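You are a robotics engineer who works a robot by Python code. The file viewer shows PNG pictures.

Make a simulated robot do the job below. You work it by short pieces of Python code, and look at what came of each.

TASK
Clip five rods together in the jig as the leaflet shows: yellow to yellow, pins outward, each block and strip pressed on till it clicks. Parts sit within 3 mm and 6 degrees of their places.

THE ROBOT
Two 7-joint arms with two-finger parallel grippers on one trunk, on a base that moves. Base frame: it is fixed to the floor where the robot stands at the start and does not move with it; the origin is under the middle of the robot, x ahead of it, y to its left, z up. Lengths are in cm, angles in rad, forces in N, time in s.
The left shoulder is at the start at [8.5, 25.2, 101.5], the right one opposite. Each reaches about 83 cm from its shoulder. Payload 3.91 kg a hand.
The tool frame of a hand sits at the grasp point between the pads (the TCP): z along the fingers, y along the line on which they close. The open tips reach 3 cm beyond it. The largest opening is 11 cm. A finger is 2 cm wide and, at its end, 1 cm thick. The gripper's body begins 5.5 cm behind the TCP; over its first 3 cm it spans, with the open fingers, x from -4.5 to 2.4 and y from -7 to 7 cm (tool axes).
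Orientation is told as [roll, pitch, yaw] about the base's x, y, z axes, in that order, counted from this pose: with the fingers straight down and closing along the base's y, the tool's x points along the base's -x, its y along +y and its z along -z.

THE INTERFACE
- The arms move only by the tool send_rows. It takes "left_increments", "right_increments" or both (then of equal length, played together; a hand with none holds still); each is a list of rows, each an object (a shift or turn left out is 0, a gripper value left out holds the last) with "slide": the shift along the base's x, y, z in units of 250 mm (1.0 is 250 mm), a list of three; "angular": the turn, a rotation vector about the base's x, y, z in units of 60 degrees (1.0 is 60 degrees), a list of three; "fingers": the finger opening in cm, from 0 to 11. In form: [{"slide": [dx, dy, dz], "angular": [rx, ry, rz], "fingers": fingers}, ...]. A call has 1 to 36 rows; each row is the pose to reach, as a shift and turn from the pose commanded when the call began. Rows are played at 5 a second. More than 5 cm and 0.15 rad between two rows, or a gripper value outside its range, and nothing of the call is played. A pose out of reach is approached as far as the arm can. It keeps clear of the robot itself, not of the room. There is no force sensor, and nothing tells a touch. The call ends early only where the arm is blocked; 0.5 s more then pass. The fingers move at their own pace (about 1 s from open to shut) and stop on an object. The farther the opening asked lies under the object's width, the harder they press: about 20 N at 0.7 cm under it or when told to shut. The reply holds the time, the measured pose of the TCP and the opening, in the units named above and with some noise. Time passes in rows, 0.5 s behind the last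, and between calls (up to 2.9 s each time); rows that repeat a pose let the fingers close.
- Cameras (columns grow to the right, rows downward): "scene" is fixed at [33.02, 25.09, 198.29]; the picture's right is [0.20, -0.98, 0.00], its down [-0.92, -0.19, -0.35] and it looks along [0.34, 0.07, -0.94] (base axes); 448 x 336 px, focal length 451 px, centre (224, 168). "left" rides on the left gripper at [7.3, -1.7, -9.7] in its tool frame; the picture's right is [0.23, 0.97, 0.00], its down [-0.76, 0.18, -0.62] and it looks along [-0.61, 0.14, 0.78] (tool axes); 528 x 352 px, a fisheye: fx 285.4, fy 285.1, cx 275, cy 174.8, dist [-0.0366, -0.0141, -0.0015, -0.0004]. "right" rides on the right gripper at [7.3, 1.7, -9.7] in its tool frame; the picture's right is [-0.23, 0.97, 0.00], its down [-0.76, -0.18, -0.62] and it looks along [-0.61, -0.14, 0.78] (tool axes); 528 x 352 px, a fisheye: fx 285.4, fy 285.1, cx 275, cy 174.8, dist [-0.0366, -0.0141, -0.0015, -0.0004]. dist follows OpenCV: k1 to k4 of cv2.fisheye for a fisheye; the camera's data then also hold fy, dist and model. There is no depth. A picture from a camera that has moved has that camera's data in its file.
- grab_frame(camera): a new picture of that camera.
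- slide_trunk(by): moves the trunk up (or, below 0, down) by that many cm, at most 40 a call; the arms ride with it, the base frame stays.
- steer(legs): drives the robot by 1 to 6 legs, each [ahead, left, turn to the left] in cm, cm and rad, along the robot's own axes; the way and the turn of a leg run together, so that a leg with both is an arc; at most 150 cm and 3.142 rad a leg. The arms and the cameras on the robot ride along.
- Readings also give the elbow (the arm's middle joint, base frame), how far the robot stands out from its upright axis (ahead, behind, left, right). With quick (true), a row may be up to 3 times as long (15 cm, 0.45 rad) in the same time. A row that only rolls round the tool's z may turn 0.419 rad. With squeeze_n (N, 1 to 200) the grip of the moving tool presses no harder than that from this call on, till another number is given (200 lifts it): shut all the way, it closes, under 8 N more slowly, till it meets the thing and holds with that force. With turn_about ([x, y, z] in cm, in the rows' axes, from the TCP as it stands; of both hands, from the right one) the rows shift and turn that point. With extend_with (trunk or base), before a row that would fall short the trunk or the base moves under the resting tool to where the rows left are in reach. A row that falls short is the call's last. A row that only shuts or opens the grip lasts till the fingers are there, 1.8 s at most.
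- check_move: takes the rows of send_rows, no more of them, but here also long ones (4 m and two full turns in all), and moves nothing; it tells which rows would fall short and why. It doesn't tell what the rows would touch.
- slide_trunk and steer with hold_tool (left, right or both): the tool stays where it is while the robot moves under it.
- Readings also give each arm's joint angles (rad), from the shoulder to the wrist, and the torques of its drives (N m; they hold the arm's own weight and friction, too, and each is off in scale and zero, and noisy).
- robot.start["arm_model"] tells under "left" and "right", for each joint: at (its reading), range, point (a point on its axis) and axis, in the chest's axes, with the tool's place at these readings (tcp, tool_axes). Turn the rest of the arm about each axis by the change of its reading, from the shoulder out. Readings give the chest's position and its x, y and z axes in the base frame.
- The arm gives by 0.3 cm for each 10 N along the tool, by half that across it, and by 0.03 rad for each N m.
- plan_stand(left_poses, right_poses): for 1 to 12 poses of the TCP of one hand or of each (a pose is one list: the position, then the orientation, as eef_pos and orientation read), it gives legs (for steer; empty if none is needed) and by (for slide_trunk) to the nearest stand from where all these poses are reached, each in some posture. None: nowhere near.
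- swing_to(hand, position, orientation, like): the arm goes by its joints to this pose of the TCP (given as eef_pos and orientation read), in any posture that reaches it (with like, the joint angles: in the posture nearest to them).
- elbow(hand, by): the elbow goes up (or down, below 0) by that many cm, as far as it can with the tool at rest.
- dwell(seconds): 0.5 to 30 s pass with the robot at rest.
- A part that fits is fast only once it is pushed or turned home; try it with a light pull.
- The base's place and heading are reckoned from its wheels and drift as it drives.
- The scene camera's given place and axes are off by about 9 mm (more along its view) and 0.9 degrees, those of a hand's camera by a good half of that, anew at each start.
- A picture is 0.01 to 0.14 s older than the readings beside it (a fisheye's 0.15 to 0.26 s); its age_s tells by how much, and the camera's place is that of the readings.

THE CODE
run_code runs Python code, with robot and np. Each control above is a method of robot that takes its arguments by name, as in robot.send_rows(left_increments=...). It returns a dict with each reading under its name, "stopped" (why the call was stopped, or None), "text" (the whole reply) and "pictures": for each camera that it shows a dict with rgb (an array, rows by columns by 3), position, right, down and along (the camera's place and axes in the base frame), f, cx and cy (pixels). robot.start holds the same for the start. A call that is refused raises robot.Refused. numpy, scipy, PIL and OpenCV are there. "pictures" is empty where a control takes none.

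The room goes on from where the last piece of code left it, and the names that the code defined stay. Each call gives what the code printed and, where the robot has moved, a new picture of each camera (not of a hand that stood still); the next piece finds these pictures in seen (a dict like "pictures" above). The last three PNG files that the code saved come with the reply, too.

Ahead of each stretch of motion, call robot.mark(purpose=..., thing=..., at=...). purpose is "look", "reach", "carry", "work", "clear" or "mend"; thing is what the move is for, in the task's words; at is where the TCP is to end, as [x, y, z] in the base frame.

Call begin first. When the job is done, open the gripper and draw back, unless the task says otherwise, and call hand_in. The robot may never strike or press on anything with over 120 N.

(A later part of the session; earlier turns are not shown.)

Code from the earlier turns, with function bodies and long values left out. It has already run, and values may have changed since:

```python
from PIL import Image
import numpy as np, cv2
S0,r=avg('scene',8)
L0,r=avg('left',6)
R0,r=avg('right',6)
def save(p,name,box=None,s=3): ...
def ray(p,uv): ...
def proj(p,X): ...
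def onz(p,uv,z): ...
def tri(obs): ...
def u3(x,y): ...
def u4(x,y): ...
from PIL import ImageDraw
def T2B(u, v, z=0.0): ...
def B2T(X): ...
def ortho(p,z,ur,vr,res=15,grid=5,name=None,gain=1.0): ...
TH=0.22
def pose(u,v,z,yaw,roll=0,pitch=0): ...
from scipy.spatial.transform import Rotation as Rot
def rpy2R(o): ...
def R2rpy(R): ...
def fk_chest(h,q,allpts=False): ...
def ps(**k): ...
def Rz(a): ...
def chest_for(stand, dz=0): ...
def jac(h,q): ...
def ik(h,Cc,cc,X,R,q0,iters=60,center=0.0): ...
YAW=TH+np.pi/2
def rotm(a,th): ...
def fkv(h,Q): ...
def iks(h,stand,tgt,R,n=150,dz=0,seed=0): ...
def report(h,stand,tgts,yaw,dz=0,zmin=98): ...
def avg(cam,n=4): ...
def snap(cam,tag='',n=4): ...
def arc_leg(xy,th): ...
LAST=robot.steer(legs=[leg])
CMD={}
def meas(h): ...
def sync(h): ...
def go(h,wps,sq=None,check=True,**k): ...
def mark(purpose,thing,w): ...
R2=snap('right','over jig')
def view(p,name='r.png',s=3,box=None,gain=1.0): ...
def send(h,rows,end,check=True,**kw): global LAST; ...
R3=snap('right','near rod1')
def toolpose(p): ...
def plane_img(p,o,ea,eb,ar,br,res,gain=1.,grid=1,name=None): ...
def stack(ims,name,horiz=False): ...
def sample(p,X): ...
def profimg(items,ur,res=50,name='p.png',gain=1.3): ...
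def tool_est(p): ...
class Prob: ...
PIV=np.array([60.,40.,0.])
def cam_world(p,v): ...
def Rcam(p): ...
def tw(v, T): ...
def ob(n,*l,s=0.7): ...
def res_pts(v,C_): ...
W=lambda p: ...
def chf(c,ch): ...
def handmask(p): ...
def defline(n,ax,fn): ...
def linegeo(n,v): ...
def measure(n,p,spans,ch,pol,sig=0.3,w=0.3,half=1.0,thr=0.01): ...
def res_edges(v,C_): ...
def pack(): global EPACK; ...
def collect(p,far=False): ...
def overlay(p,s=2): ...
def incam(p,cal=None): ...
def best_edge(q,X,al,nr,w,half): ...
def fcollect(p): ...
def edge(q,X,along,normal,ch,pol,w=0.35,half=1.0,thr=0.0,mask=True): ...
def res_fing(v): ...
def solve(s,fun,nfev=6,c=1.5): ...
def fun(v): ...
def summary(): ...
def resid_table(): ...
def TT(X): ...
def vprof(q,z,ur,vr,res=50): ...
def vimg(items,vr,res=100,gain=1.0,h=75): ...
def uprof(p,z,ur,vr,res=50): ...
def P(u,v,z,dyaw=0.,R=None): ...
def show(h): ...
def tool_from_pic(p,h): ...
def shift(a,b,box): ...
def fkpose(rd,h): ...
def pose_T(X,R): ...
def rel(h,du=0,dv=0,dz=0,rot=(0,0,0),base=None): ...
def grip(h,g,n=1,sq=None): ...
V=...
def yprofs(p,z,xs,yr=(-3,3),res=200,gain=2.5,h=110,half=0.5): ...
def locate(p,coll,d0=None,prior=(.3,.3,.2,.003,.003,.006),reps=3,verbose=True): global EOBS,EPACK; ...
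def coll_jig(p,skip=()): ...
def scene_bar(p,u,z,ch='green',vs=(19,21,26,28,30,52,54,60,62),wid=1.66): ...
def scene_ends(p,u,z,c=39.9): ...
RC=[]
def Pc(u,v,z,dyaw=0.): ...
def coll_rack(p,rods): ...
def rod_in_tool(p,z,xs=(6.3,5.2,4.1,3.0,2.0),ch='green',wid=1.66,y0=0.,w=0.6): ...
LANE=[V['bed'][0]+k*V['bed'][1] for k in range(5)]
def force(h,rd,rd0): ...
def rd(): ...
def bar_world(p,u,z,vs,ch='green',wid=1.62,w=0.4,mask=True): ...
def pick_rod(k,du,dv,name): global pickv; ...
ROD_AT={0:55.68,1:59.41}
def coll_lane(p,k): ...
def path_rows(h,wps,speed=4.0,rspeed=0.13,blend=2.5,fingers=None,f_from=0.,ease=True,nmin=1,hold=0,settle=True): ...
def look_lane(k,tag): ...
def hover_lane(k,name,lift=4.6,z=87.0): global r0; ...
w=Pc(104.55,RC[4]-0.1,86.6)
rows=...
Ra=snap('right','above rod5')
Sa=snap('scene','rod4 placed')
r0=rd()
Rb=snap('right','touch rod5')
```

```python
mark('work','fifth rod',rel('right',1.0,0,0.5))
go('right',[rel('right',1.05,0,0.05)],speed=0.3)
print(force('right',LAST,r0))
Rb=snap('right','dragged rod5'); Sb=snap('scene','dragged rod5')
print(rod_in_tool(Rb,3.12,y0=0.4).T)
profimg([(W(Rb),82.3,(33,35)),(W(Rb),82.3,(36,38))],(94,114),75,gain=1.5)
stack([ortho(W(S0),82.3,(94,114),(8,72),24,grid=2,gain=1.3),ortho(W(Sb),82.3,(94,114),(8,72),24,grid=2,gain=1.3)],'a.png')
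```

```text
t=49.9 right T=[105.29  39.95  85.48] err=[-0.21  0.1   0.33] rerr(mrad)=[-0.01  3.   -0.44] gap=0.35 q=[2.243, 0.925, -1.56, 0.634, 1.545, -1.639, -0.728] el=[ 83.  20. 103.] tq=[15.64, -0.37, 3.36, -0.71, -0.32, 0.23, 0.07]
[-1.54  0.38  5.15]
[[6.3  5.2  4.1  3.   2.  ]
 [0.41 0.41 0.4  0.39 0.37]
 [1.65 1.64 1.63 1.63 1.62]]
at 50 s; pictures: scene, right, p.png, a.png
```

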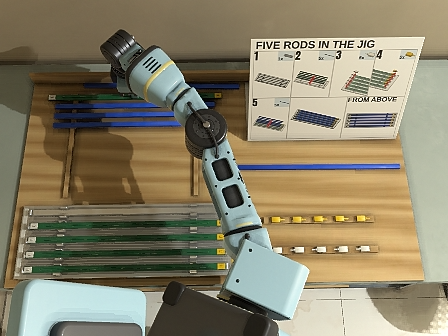

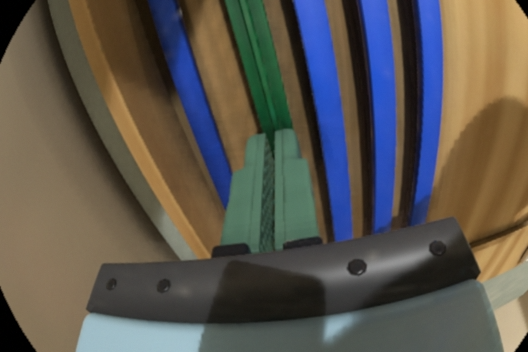

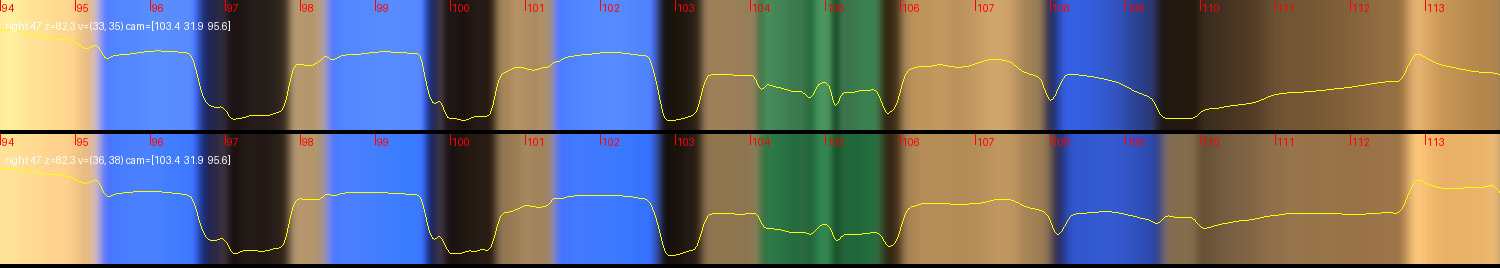

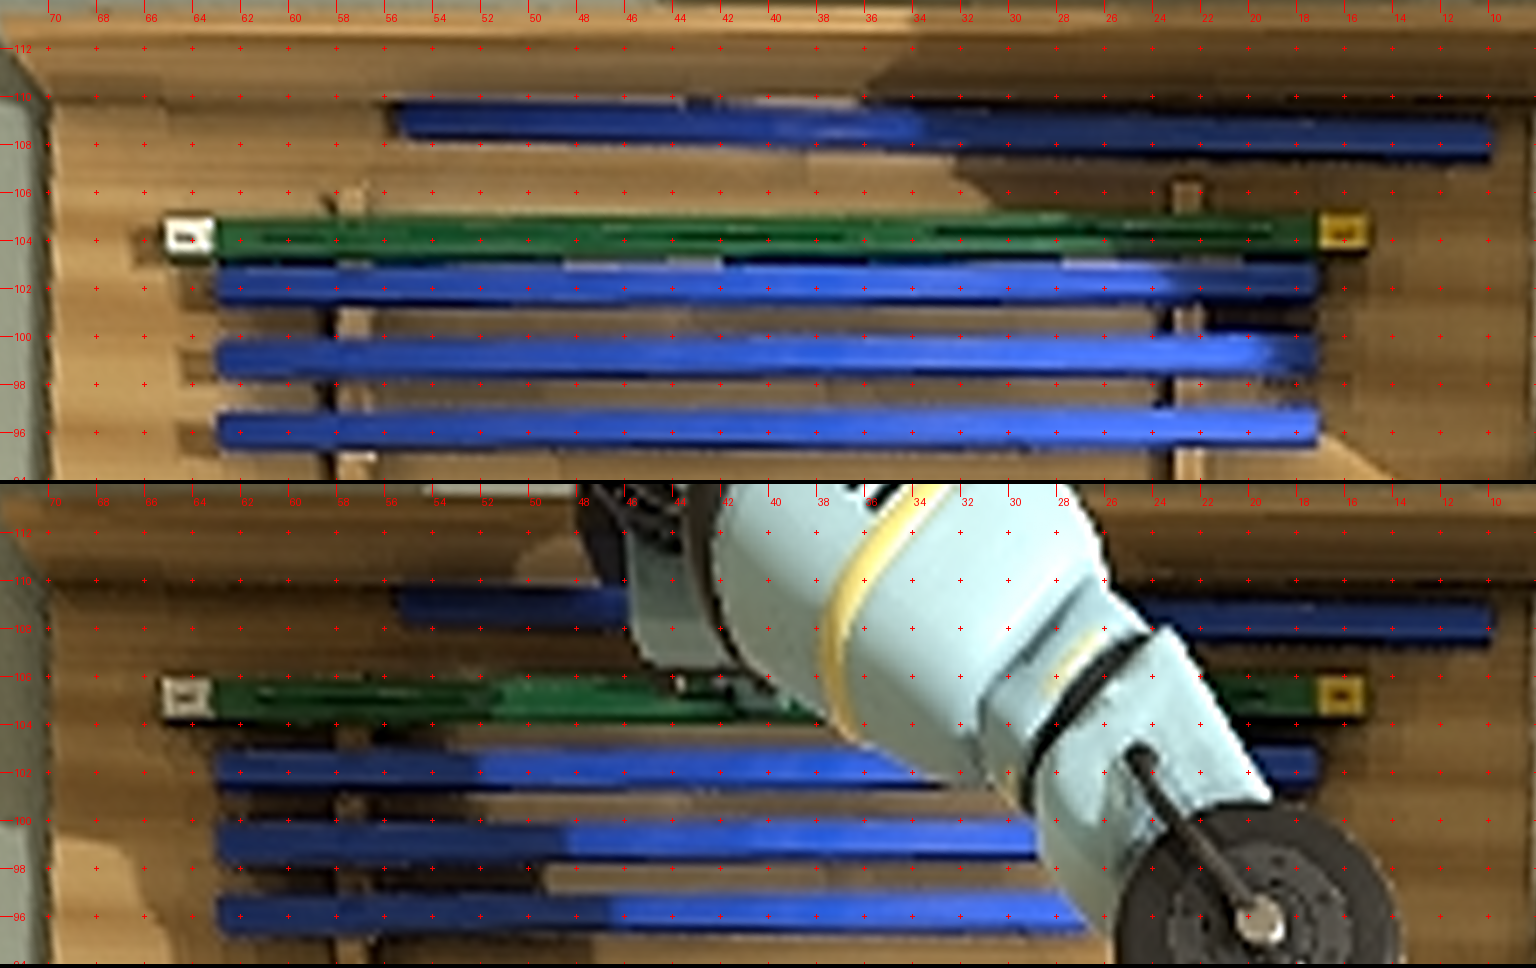

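```python
go('right',[rel('right',0.32,0,0.0)],speed=0.3,settle=False)
w=rel('right',-0.55,0,1.05)
mark('reach','fifth rod',rel('right',0,0,-1.4,base=w))
go('right',[rel('right',-0.1,0,0.8),w],speed=0.6,blend=0.3,fingers=2.15,f_from=0.5,hold=1)
Rb=snap('right','astride rod5'); zt=TT(meas('right')[0])[2]
print(rod_in_tool(Rb,zt-82.31).T, rod_in_tool(Rb,zt-82.55,ch='blue',wid=1.4,y0=3.1).T)
stack([yprofs(Rb,zt-82.4,(6.5,4.5,2.5),yr=(-3,4.5),gain=1.5)],'a.png')
```

```text
t=50.8 right T=[105.65  40.06  85.57] err=[-0.17  0.21  0.42] rerr(mrad)=[-0.01  3.   -2.44] gap=0.34 q=[2.243, 0.911, -1.559, 0.595, 1.543, -1.637, -0.749] el=[ 83.  20. 103.] tq=[16.0, -0.92, 2.75, -0.97, -0.43, 0.28, 0.0]
t=52.2 right T=[105.23  40.03  86.39] err=[-0.04  0.18  0.19] rerr(mrad)=[-0.    1.   -2.44] gap=2.13 q=[2.257, 0.937, -1.553, 0.66, 1.536, -1.655, -0.712] el=[ 83.  19. 103.] tq=[18.47, -1.66, 4.6, -0.26, -0.02, -0.02, -0.04]
[[ 6.3   5.2   4.1   3.    2.  ]
 [-0.1  -0.1  -0.1  -0.12 -0.13]
 [ 1.68  1.69  1.68  1.66  1.65]] []
at 52 s; pictures: scene, right, a.png
```

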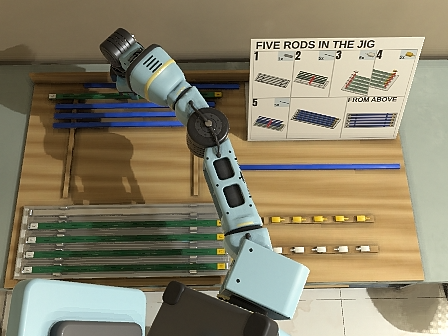

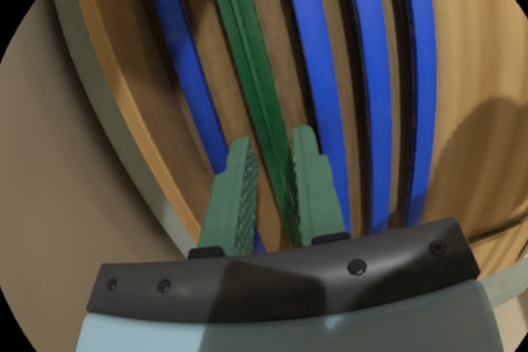

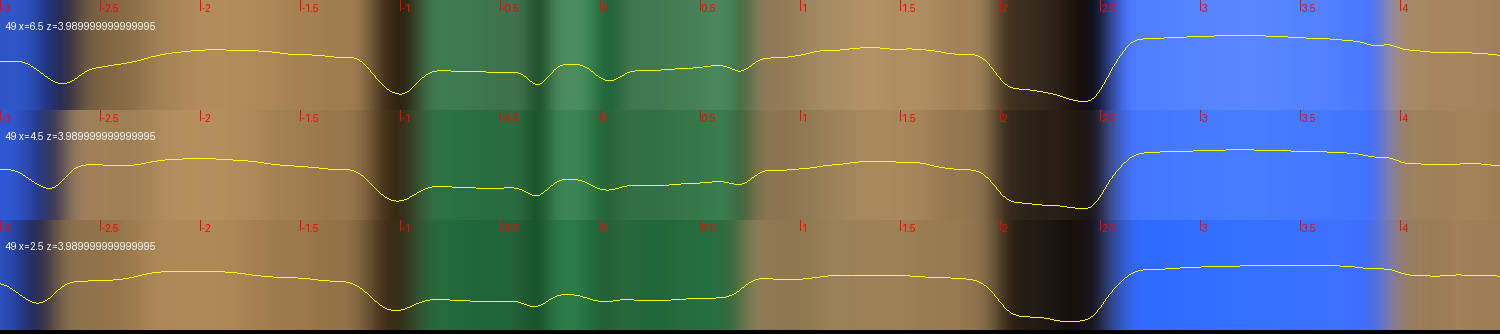

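```python
e=scene_ends(snap('scene','rod5 slid'),105.5,82.3); print(e); RC[4]=(e[1]+e[2])/2
go('right',[rel('right',0.09,-0.05,-1.65)],speed=0.9,settle=False)
print(force('right',LAST,r0))
grip('right',0.)
RZ=TT(meas('right')[0])[2]-82.31
p=snap('right','rod5 gripped'); print(RZ,rod_in_tool(p,RZ).T)
pickv=TT(meas('right')[0])[1]-RC[4]; print('pickv',pickv,RC[4])
assert 1.4<LAST['right_finger_gap']<1.7
Ra,Sa=hover_lane(4,'fifth rod')
```

```text
[15.04 16.91 63.09 65.05]
t=53.2 right T=[105.27  40.02  84.64] err=[-0.09  0.22  0.09] rerr(mrad)=[-0.01  3.   -2.44] gap=2.13 q=[2.22, 0.939, -1.545, 0.661, 1.539, -1.625, -0.712] el=[ 83.  19. 102.] tq=[18.13, -0.49, 4.59, -0.28, -0.07, -0.01, 0.05]
[ 0.13  0.76 -0.23]
t=53.7 right T=[105.27  40.02  84.64] err=[-0.09  0.22  0.09] rerr(mrad)=[-0.01  3.   -2.44] gap=1.55 q=[2.22, 0.939, -1.545, 0.661, 1.539, -1.625, -0.712] el=[ 83.  19. 102.] tq=[18.93, -1.01, 4.5, 0.38, -0.04, -0.02, 0.05]
2.3299999999999983 [[6.3  5.2  4.1  3.   2.  ]
 [0.04 0.03 0.03 0.02 0.02]
 [1.67 1.67 1.67 1.65 1.67]]
pickv 0.01457673017102934 40.00215397977858
t=57.0 right T=[70.39 39.94 87.14] err=[-0.06  0.01  0.14] rerr(mrad)=[-0.01  3.   -2.44] gap=1.54 q=[2.255, 1.127, -1.511, 2.115, 1.667, -1.663, 0.56] el=[ 84.  13. 103.] tq=[13.39, -0.96, 7.13, -1.37, -0.1, -0.03, -0.02]
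jN1:-0.9(7) jN2:0.0(7) jN3:-0.0(6) pN:0.5(7) pF:0.4(3)
d [0.14 0.   0.06] [1.33 8.85 0.57] sd [0.07 0.29 0.04] [2.73 1.92 2.22] true (array([70.58, 39.94, 87.13]), array([ 0.26, 10.54, -0.96]))
[[19.   21.   26.   28.   30.   52.   54.   60.   62.  ]
 [70.32 70.43 70.45 70.43 70.36 70.41 70.49 70.49 70.48]
 [ 1.88  1.71  1.75  1.73  1.84  1.81  1.66  1.75  1.81]]
[15.01 16.97 63.18 65.06] centre 40.07622365900493 white-based 40.06918581777115 lane 70.53094965154717 rod top 84.79739195040234
[[6.3  5.2  4.1  3.   2.  ]
 [0.03 0.02 0.02 0.02 0.02]
 [1.63 1.62 1.61 1.62 1.62]]
at 57 s; pictures: scene, right
```

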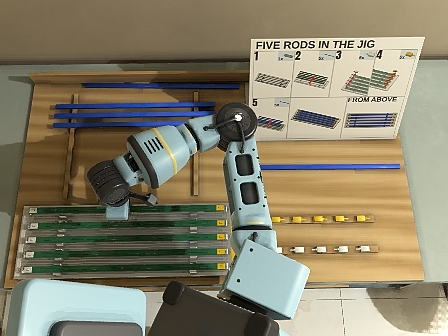

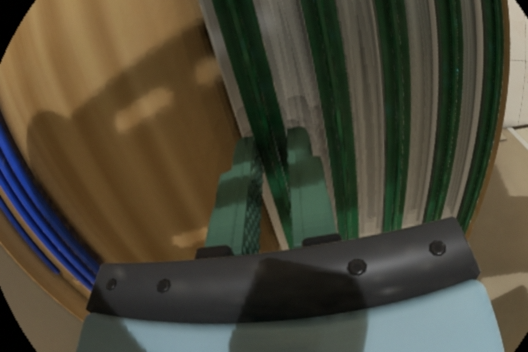

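```python
go('right',[rel('right',0.04,-0.15,-0.5),rel('right',0.04,-0.15,-1.58)],speed=0.7,blend=0.3)
print(force('right',LAST,r0))
Ra,Sa=look_lane(4,'seat')
```

```text
t=58.1 right T=[70.41 40.02 85.55] err=[-0.08  0.24  0.13] rerr(mrad)=[ 1.    0.   -3.44] gap=1.54 q=[2.224, 1.133, -1.524, 2.124, 1.634, -1.635, 0.56] el=[ 85.  12. 102.] tq=[12.39, -0.47, 6.01, -0.98, 0.02, -0.05, 0.11]
[0.22 0.76 2.8 ]
jN1:-0.2(6) jN2:0.3(6) jN3:-0.2(5) pN:0.0(6) pF:0.1(3)
d [0.12 0.   0.16] [-0.09  1.37  1.51] sd [0.07 0.29 0.03] [2.69 1.69 2.46] true (array([70.53, 39.97, 85.76]), array([ 0.56,  1.66, -0.76]))
[[19.   21.   26.   28.   30.   52.   54.   62.  ]
 [70.42 70.43 70.43 70.44 70.48 70.43 70.43 70.53]
 [ 1.83  1.82  1.63  1.65  1.61  1.69  1.63  1.62]]
[14.98 16.88 63.13 64.95] centre 40.00502896382351 white-based 40.02436577666045 lane 70.53094965154717 rod top 83.42754182073048
[[6.3  5.2  4.1  3.   2.  ]
 [0.02 0.02 0.02 0.01 0.01]
 [1.63 1.6  1.6  1.59 1.6 ]]
at 58 s; pictures: scene, right
```

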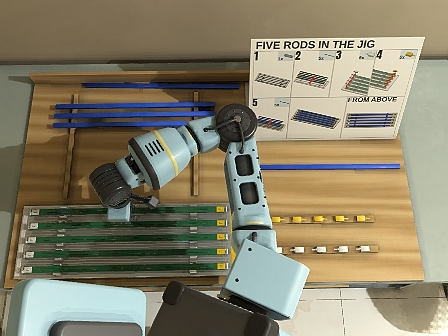

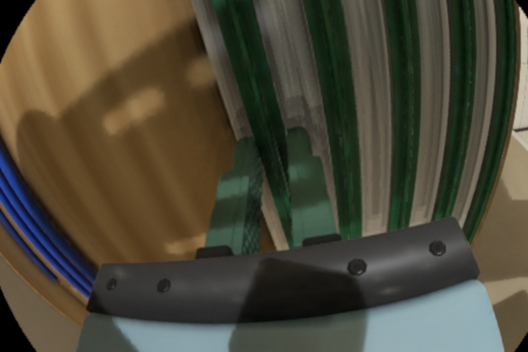

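```python
mark('clear','fifth rod',rel('right',0,0,13))
grip('right',2.8); PLACED=[0,1,2,3,4]
go('right',[rel('right',0,0,13)],speed=4.0,fingers=5.0,f_from=0.3)
Rtop=snap('right','rods done'); Sa=snap('scene','rods done')
view(Rtop,gain=1.2)
TW=[(60,1.8,85),(60,-20.8,85),(62,28,91),(55.7,64,87),(70.5,64,87)]
report('left',(11,8,-0.42),TW,YAW-np.pi)
report('right',(21,13,0.1),[(68,1.8,85),(68,-20.8,85),(55.7,16,87),(70.5,16,87),(83,-10,85)],YAW)
```

```text
t=58.7 right T=[70.49 39.96 85.42] err=[-0.    0.18  0.  ] rerr(mrad)=[ 1.    0.   -3.44] gap=2.88 q=[2.222, 1.136, -1.524, 2.129, 1.63, -1.634, 0.56] el=[ 84.  12. 102.] tq=[13.55, -0.35, 7.15, -1.11, -0.06, 0.0, 0.01]
t=60.5 right T=[70.42 39.93 98.58] err=[-0.07  0.16  0.16] rerr(mrad)=[ 2.99  2.01 -3.44] gap=5.04 q=[2.457, 1.066, -1.398, 2.004, 1.88, -1.883, 0.565] el=[ 83.  14. 107.] tq=[13.83, -1.95, 6.77, -2.2, -0.03, -0.01, 0.07]
== left (11, 8, -0.42) -1.35 0
(60, 1.8, 85) | N m=0.56 [ 2.4   0.65 -1.76  1.98  1.71 -1.45  0.15] el[ 62.  32. 107.] | F m=0.08 [-0.85  2.48  1.51  1.98  1.66 -1.54  0.16] el[ 62.  33. 105.]
(60, -20.8, 85) | N m=0.35 [ 2.27 -0.05 -1.63  1.12  1.67 -1.55  0.01] el[ 57.  10. 104.]
(62, 28, 91) | N m=0.26 [ 2.67  1.46 -1.8   2.22  1.77 -1.74 -0.38] el[ 48.  55. 104.] | F m=0.59 [ 0.49  1.94  0.21  2.22  1.91 -1.41 -0.47] el[ 46.  54. 114.]
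(55.7, 64, 87) | N m=0.49 [ 2.48  0.5   1.53  1.77  1.33  1.42 -0.26] el[ 61.  34. 110.] | F m=0.35 [ 2.    2.21 -1.39  1.76  1.69 -1.58 -1.59] el[ 25.  61. 105.]
(70.5, 64, 87) | N m=0.50 [2.39 0.53 1.59 1.26 1.36 1.51 0.21] el[ 61.  35. 107.] | F m=0.64 [ 0.98  1.92 -0.74  1.26  2.   -1.36 -1.7 ] el[ 41.  57. 111.]
== right (21, 13, 0.1) 1.79 0
(68, 1.8, 85) | N m=0.54 [ 2.42  0.71 -1.78  2.05  1.71 -1.44 -0.16] el[ 60. -28. 108.] | F m=0.15 [-0.88  2.42  1.55  2.05  1.64 -1.58 -0.14] el[ 61. -28. 104.]
(68, -20.8, 85) | N m=0.44 [ 2.52  1.34 -1.88  2.09  1.65 -1.55 -0.73] el[ 45. -42. 104.] | F m=0.64 [-0.06  1.93  0.59  2.09  1.76 -1.34 -0.76] el[ 45. -41. 110.]
(55.7, 16, 87) | N m=0.50 [ 2.47  0.25 -1.68  2.13  1.79 -1.4   0.37] el[ 64. -13. 111.]
(70.5, 16, 87) | N m=0.52 [ 2.45  0.27 -1.77  1.68  1.82 -1.42 -0.11] el[ 64. -14. 110.]
(83, -10, 85) | N m=0.55 [ 2.42  0.77 -1.87  1.49  1.75 -1.46 -0.78] el[ 59. -30. 107.] | F m=0.21 [-0.86  2.35  1.48  1.49  1.65 -1.56 -0.77] el[ 60. -30. 104.]
at 61 s; pictures: scene, right, r.png
```

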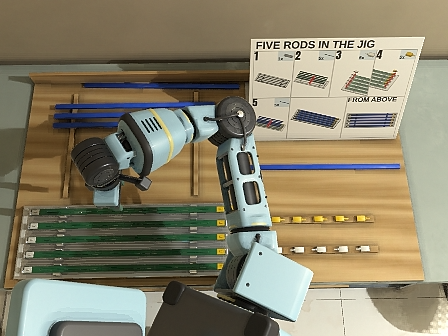

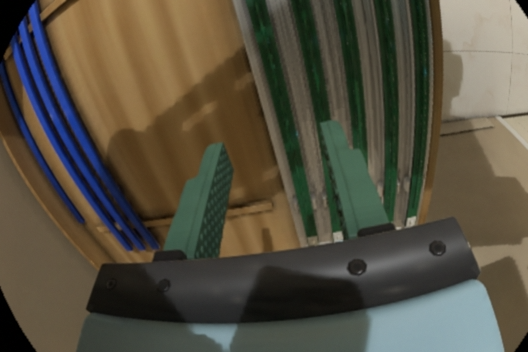

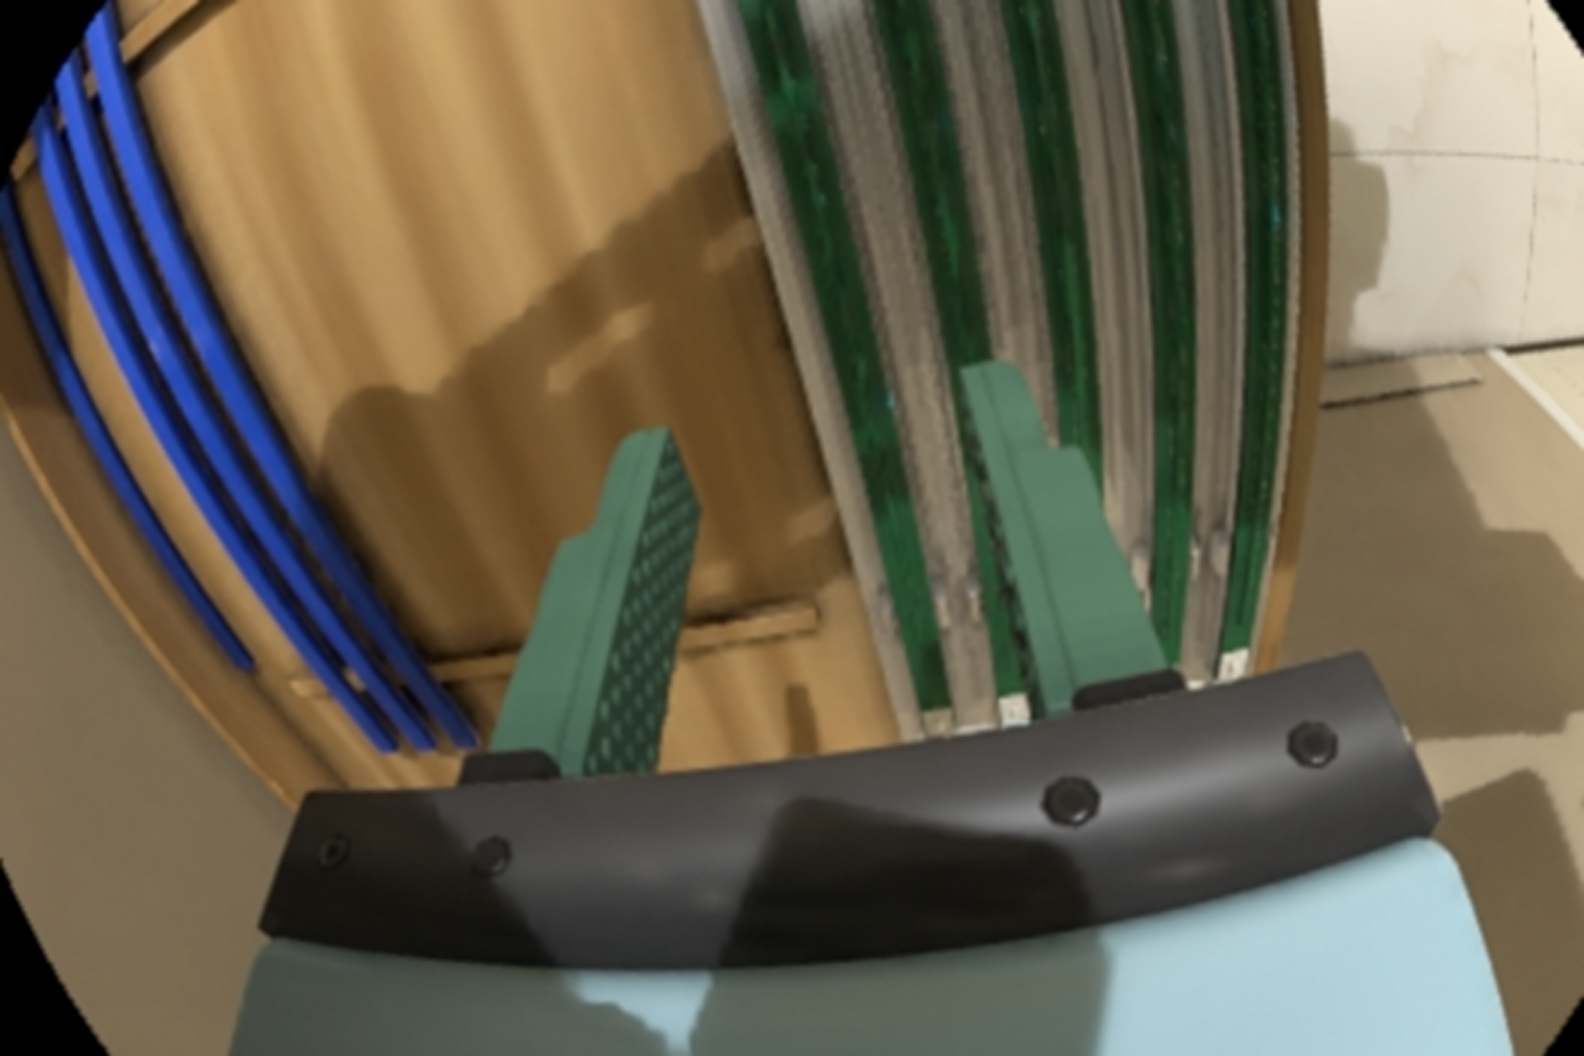

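```python
print(TT(tri([(W(L0),u3(95,235)),(W(R0),u3(405,420))])[0]))
leg=arc_leg(T2B(11.,8.),-0.42+TH); print(leg)
mark('reach','first white block',P(62.4,30,108.8))
LAST=robot.steer(legs=[leg]); SEG=2; sync('left'); sync('right')
print(LAST['text'])
L2=snap('left','standB1'); S6=snap('scene','standB1'); R11=snap('right','standB1')
view(L2,'l.png'); view(S6,'s.png',4)
```

```text
[ 55.91 -73.42  31.29]
[-15.774717572355442, 0.6123954611847598, -1.556]
time_s: 64.9
left_eef_pos: [54.2, 43.48, 108.58]
left_orientation: [0.001, 0.0, -0.18]
left_finger_gap: 10.98
left_joint angles: [0.543, 2.037, 0.571, 1.885, 2.189, -1.841, 0.557]
left_joint torques: [5.98, 12.71, 8.17, -4.2, 0.09, 0.07, 0.0]
left_elbow: [31.05, 61.04, 117.97]
right_eef_pos: [47.38, -27.47, 98.51]
right_orientation: [-0.001, -0.003, 0.253]
right_finger_gap: 5.04
right_joint angles: [2.456, 1.068, -1.398, 2.005, 1.88, -1.881, 0.564]
right_joint torques: [13.95, -2.92, 6.71, -2.74, -0.07, -0.11, 0.13]
right_elbow: [25.55, -46.89, 107.21]
trunk travel left (down, up): [-27.6, 23.8]
robot x, y, heading: [9.38, 10.3, -0.184]
stands out: [49.5, 31.9, 62.1, 60.0]
chest position: [16.07, 8.92, 102.81]
chest axes: [[0.8069, -0.1491, -0.5716], [0.1817, 0.9833, 0.0], [0.5621, -0.1038, 0.8205]]
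at 65 s; pictures: scene, right, left, l.png, s.png
```

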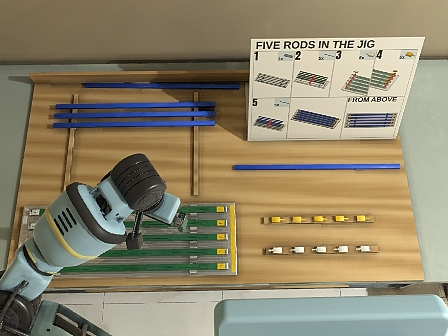

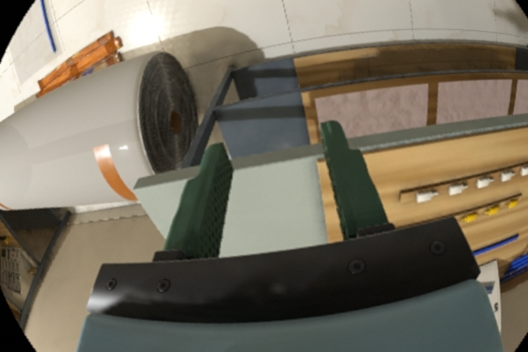

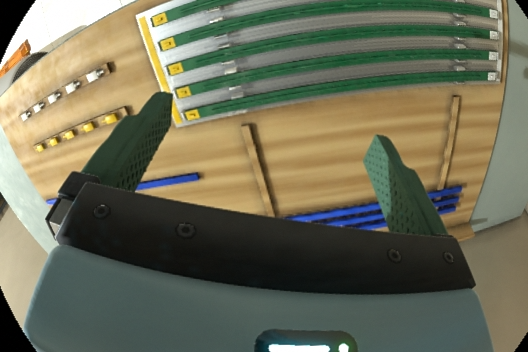

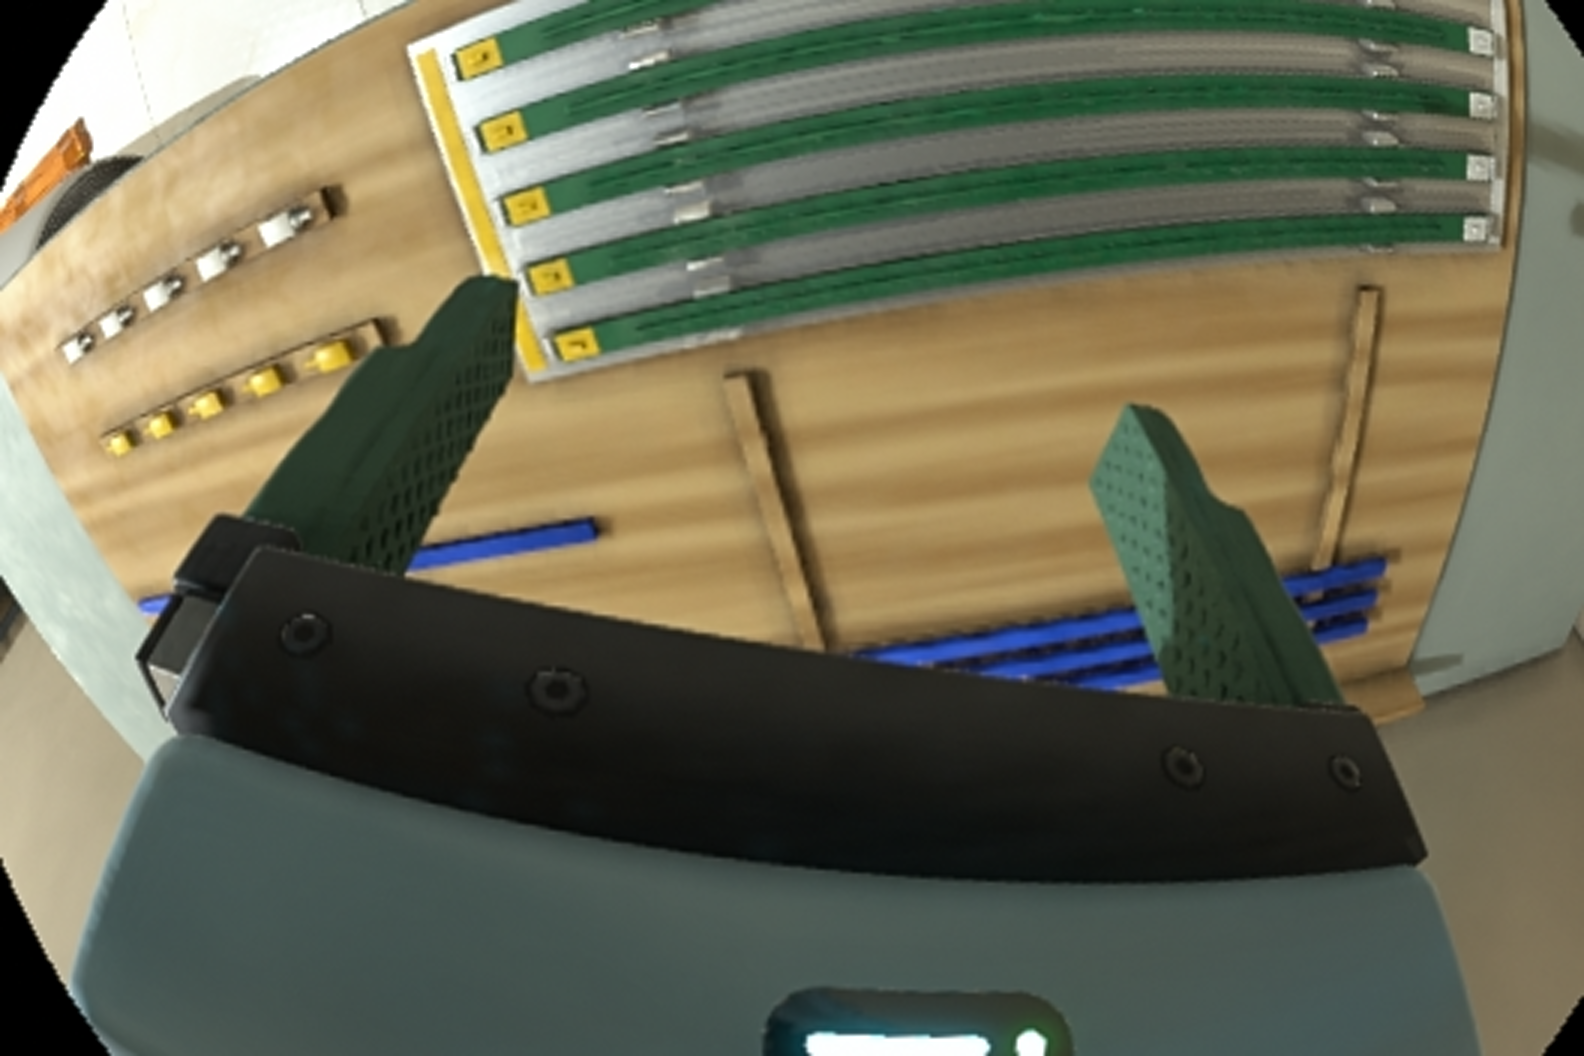

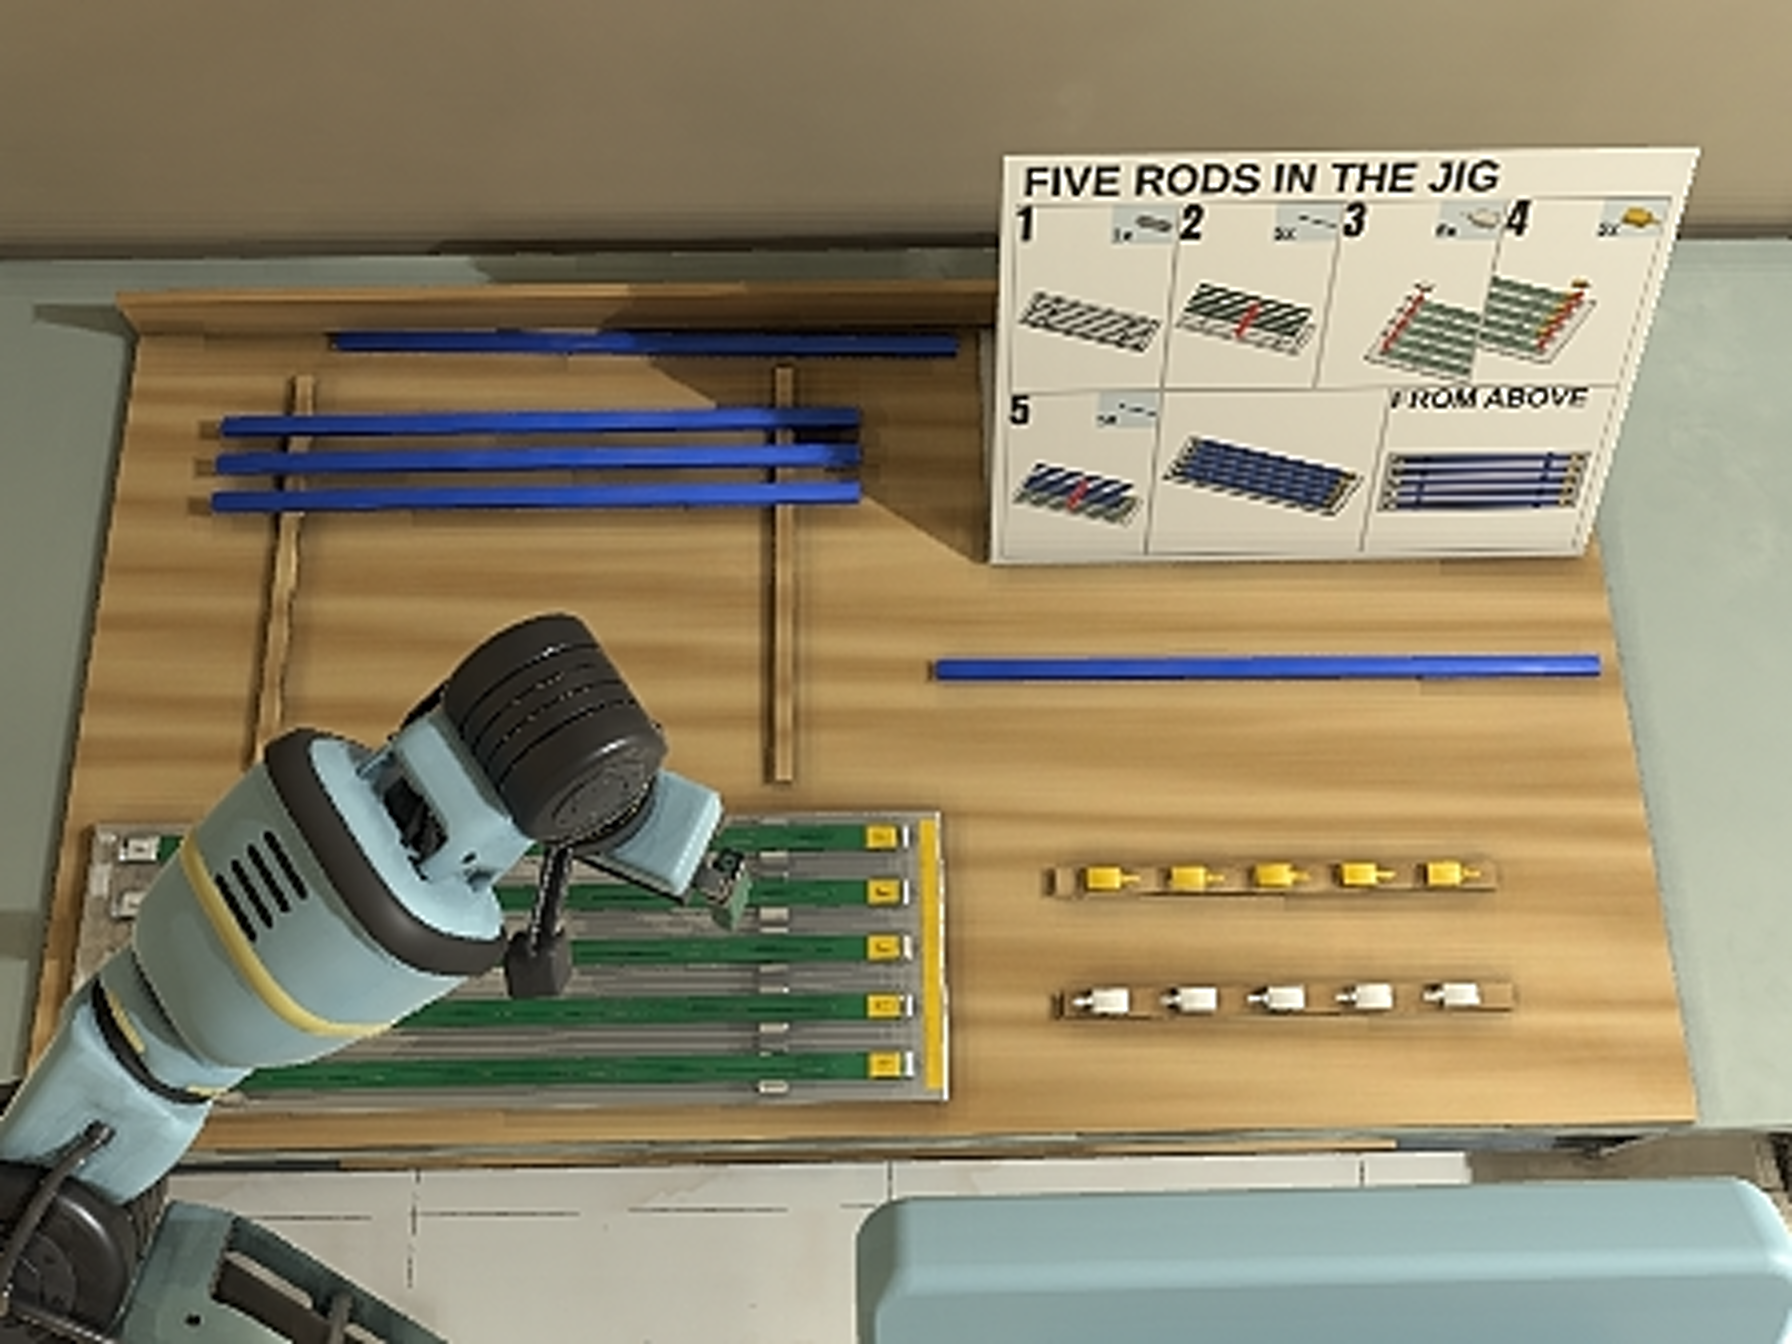

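```python
ROD_AT[4]=70.48
for k in range(5): print(k,scene_ends(S6,ROD_AT[k],83.28), scene_bar(S6,ROD_AT[k],83.28,vs=(18.5,20.5,26,28))[:,1].mean())
V['odo2']=np.zeros(3)
def ortho(p,z,ur,vr,res=15,grid=5,name=None,gain=1.0):
    us=np.arange(ur[1],ur[0],-1/res); vs=np.arange(vr[1],vr[0],-1/res)
    Vv,U=np.meshgrid(vs,us)
    im=Image.fromarray(np.clip(sample(p,tw(V,np.stack([U,Vv,z+0*U],-1)))*gain,0,255).astype(np.uint8))
    if grid:
        d=ImageDraw.Draw(im)
        for u in np.arange(np.ceil(ur[0]/grid)*grid,ur[1],grid):
            y=(ur[1]-u)*res; d.line([(0,y),(12,y)],fill=(255,0,0)); d.text((14,y-5),f'{u:g}',fill=(255,0,0))
            for v in np.arange(np.ceil(vr[0]/grid)*grid,vr[1],grid):
                x=(vr[1]-v)*res; d.line([(x-2,y),(x+2,y)],fill=(255,0,0)); d.line([(x,y-2),(x,y+2)],fill=(255,0,0))
        for v in np.arange(np.ceil(vr[0]/grid)*grid,vr[1],grid):
            x=(vr[1]-v)*res; d.line([(x,0),(x,12)],fill=(255,0,0)); d.text((x+2,12),f'{v:g}',fill=(255,0,0))
    if name: im.save(name)
    return im
stack([ortho(W(p),83.0,(52,76),(-26,72),16,grid=2) for p in(S6,L2,R11)],'a.png')
```

```text
0 [15.   16.89 62.89 64.69] 55.65385596959967
1 [14.99 16.93   nan   nan] 59.37318026353897
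2 [14.96 16.87 62.87   nan] 63.13494252869728
3 [14.81 16.82   nan 64.91] 66.7966874609809
4 [14.95 16.83 63.14 64.99] 70.45857266430176
at 65 s; pictures: a.png
```

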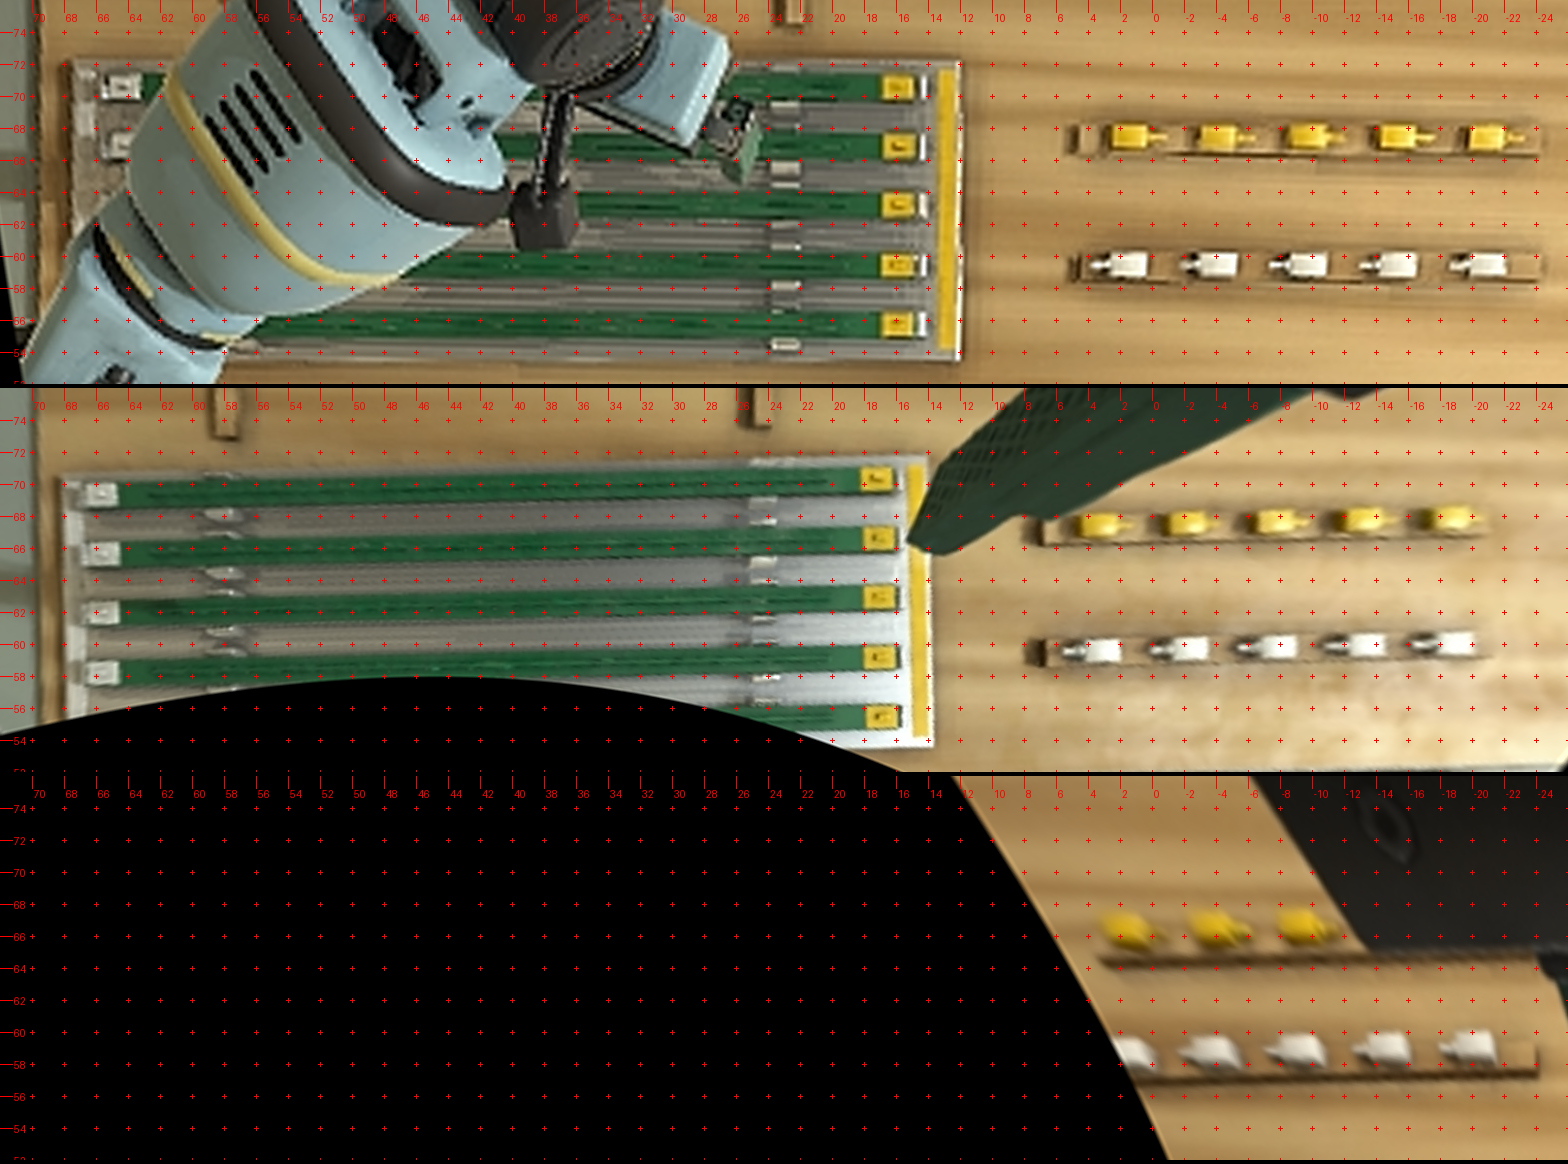

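```python
def W2O(X,R=None,seg=None):
    """world (model) -> odometry frame of the present stand"""
    o=V.get('odo%d'%(SEG if seg is None else seg),np.zeros(3)); Ro=Rz(o[2])
    Xo=Ro.T@(np.array(X,float)-PIV-[o[0],o[1],0])+PIV
    return Xo if R is None else (Xo,Ro.T@R)
def O2W(X,R):
    o=V.get('odo%d'%SEG,np.zeros(3)); Ro=Rz(o[2]); return Ro@(X-PIV)+PIV+[o[0],o[1],0],Ro@R
HY={'right':np.pi/2,'left':-np.pi/2}
def PH(h,u,v,z,dyaw=0.,rot=(0,0,0)):
    a=TH+V['phi'][0]
    return W2O(tw(V,[u,v,z]),Rot.from_rotvec(Rz(a)@np.array(rot,float)).as_matrix()@rpy2R([0,0,a+HY[h]+dyaw]))
def tabyaw(): return TH+V['phi'][0]-V.get('odo%d'%SEG,np.zeros(3))[2]
def rel(h,du=0,dv=0,dz=0,rot=(0,0,0),base=None):
    X,R=base or CMD[h]; a=tabyaw()
    return (X+Rz(a)@np.array([du,dv,dz],float), Rot.from_rotvec(Rz(a)@np.array(rot,float)).as_matrix()@R)
def poseT(h,X,R):
    a=TH+V['phi'][0]; return TT(X),Rz(-a)@Rot.from_matrix(R@rpy2R([0,0,a+HY[h]]).T).as_rotvec()*1000
def here(h): return poseT(h,*O2W(*meas(h)))
def show(h):
    X,R=meas(h); Xc,Rc=CMD[h]; T,rr=here(h); A=Rz(-tabyaw())
    print(f"t={LAST['time_s']} {h} T={T} rot={rr.round(0)} err={A@(X-Xc)} gap={LAST[h+'_finger_gap']} q={np.round(LAST[h+'_joint angles'],2)} el={B2T(LAST[h+'_elbow']).round(0)} tq={LAST[h+'_joint torques']}")
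V['odo2']=np.array([*(T2B(0.6,-1.25,0.)[:2]),-0.019])
show('left')
for name,wps in dict(a=[PH('left',60,8,96)],b=[PH('left',60,8,96),PH('left',59.6,1.2,85)],c=[PH('left',60,8,96),PH('left',59.6,-21,88)],d=[PH('left',60,8,96),PH('left',63,30,91),PH('left',55.7,64,87)],e=[PH('left',60,8,96),PH('left',70.5,64,87)]).items():
    rows,end=path_rows('left',wps,speed=4.6,rspeed=.14); print(name,len(rows),robot.check_move(left_increments=rows[:36])['text'])
```

```text
t=64.9 left T=[ 63.03  29.45 108.58] rot=[   1.   -1. 1148.] err=[0. 0. 0.] gap=10.98 q=[ 0.54  2.04  0.57  1.88  2.19 -1.84  0.56] el=[ 44.  53. 118.] tq=[5.98, 12.71, 8.17, -4.2, 0.09, 0.07, 0.0]
a 13 every row is in reach
b 16 every row is in reach
c 19 left hand would fall short: row 12, 13, 14, 15, 16, 17, 18, 19 (row 12: joint 2 at its end (1 is at the shoulder); short by 3.7 cm and 0.0 rad; another posture of the arm reaches the last pose; with extend_with the robot looks for a place from which the rows are in reach)
d 25 every row is in reach
e 25 every row is in reach
at 65 s; pictures: scene
```

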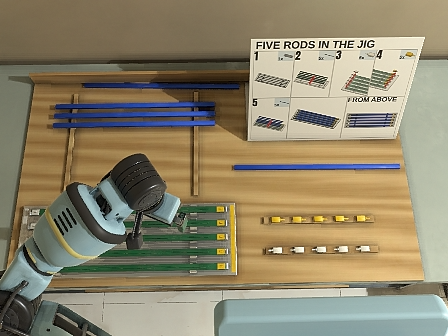

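```python
def chest_now(): return np.array(LAST['chest axes']).T,np.array(LAST['chest position'])
Cc,cc=chest_now(); w=PH('left',60,7,95)
q0=np.array(LAST['left_joint angles'])
for guess in ([2.3,0.85,-1.5,2.05,1.8,-1.7,0.05],[2.5,0.85,-1.5,2.05,1.8,-1.7,0.05],[2.6,0.85,-1.7,2.05,1.8,-1.7,0.05]):
    q1,e,m,el=ik('left',Cc,cc,w[0],w[1],guess); print(q1,e,el)
    if guess[0]==2.5: LIKE=q1
for t in np.linspace(0,1,9):
    X,A,pts,_=fk_chest('left',q0+(LIKE-q0)*t,True); print(B2T(Cc@X+cc),(Cc@A)[:,2],B2T(Cc@pts[3]+cc))
```

```text
[ 2.4   0.8  -1.44  2.04  1.84 -1.75  0.13] 1.2677264705718153e-06 [ 60.15  38.3  107.64]
[ 2.47  0.81 -1.52  2.04  1.87 -1.71  0.11] 1.85135966660522e-07 [ 59.78  38.54 108.95]
[ 2.58  0.81 -1.65  2.04  1.91 -1.63  0.09] 1.7507061895662658e-07 [ 59.07  38.82 111.15]
[ 62.48  30.59 108.76] [ 0. -0. -1.] [ 43.68  53.01 117.87]
[ 62.79  34.42 105.6 ] [ 0.01 -0.12 -0.99] [ 42.12  56.26 113.1 ]
[ 63.23  35.12 101.63] [-0.   -0.25 -0.97] [ 42.39  57.73 107.83]
[63.82 32.75 97.99] [-0.03 -0.35 -0.94] [ 44.44  57.34 103.1 ]
[64.2  27.99 95.52] [-0.08 -0.4  -0.91] [47.87 55.26 99.84]
[63.89 22.   94.43] [-0.12 -0.39 -0.91] [51.95 51.85 98.72]
[62.75 16.05 94.34] [-0.14 -0.32 -0.94] [ 55.83  47.59 100.02]
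[61.13 11.18 94.65] [-0.1  -0.18 -0.98] [ 58.67  43.   103.6 ]
[59.85  8.09 95.  ] [ 0. -0. -1.] [ 59.78  38.54 108.95]
at 65 s; pictures: none, as the robot has not moved
```

```python
mark('reach','first white block',PH('left',59.6,1.2,85))
LAST=robot.swing_to(hand='left',position=[float(a) for a in w[0]],orientation=[float(a) for a in R2rpy(w[1])],like=[float(a) for a in LIKE])
print(LAST['stopped']); CMD['left']=w; show('left')
L3=snap('left','over white'); view(L3,'l.png')
ortho(W(L3),82.6,(52,76),(-22,18),38,grid=2,name='a.png')
for name,wps in dict(c=[PH('left',59.6,-21,86)],d=[PH('left',63,30,91),PH('left',55.7,64,87)],e=[PH('left',70.5,64,87)],f=[PH('left',63,30,91),PH('left',70.5,64,87),PH('left',63,30,91),PH('left',59.6,-21,86)]).items():
    rows,end=path_rows('left',wps,speed=4.9,rspeed=.14); print(name,len(rows),robot.check_move(left_increments=rows[:36])['text'])
```

```text
None
t=69.9 left T=[60.03  6.91 95.06] rot=[ 2.  2. -4.] err=[ 0.03 -0.09  0.06] gap=10.98 q=[ 2.51  0.81 -1.57  2.03  1.89 -1.69  0.1 ] el=[ 60.  39. 110.] tq=[11.33, -1.3, 9.07, -2.32, 0.01, 0.15, -0.03]
c 11 every row is in reach
d 16 every row is in reach
e 16 every row is in reach
f 34 every row is in reach
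at 70 s; pictures: scene, left, l.png, a.png
```

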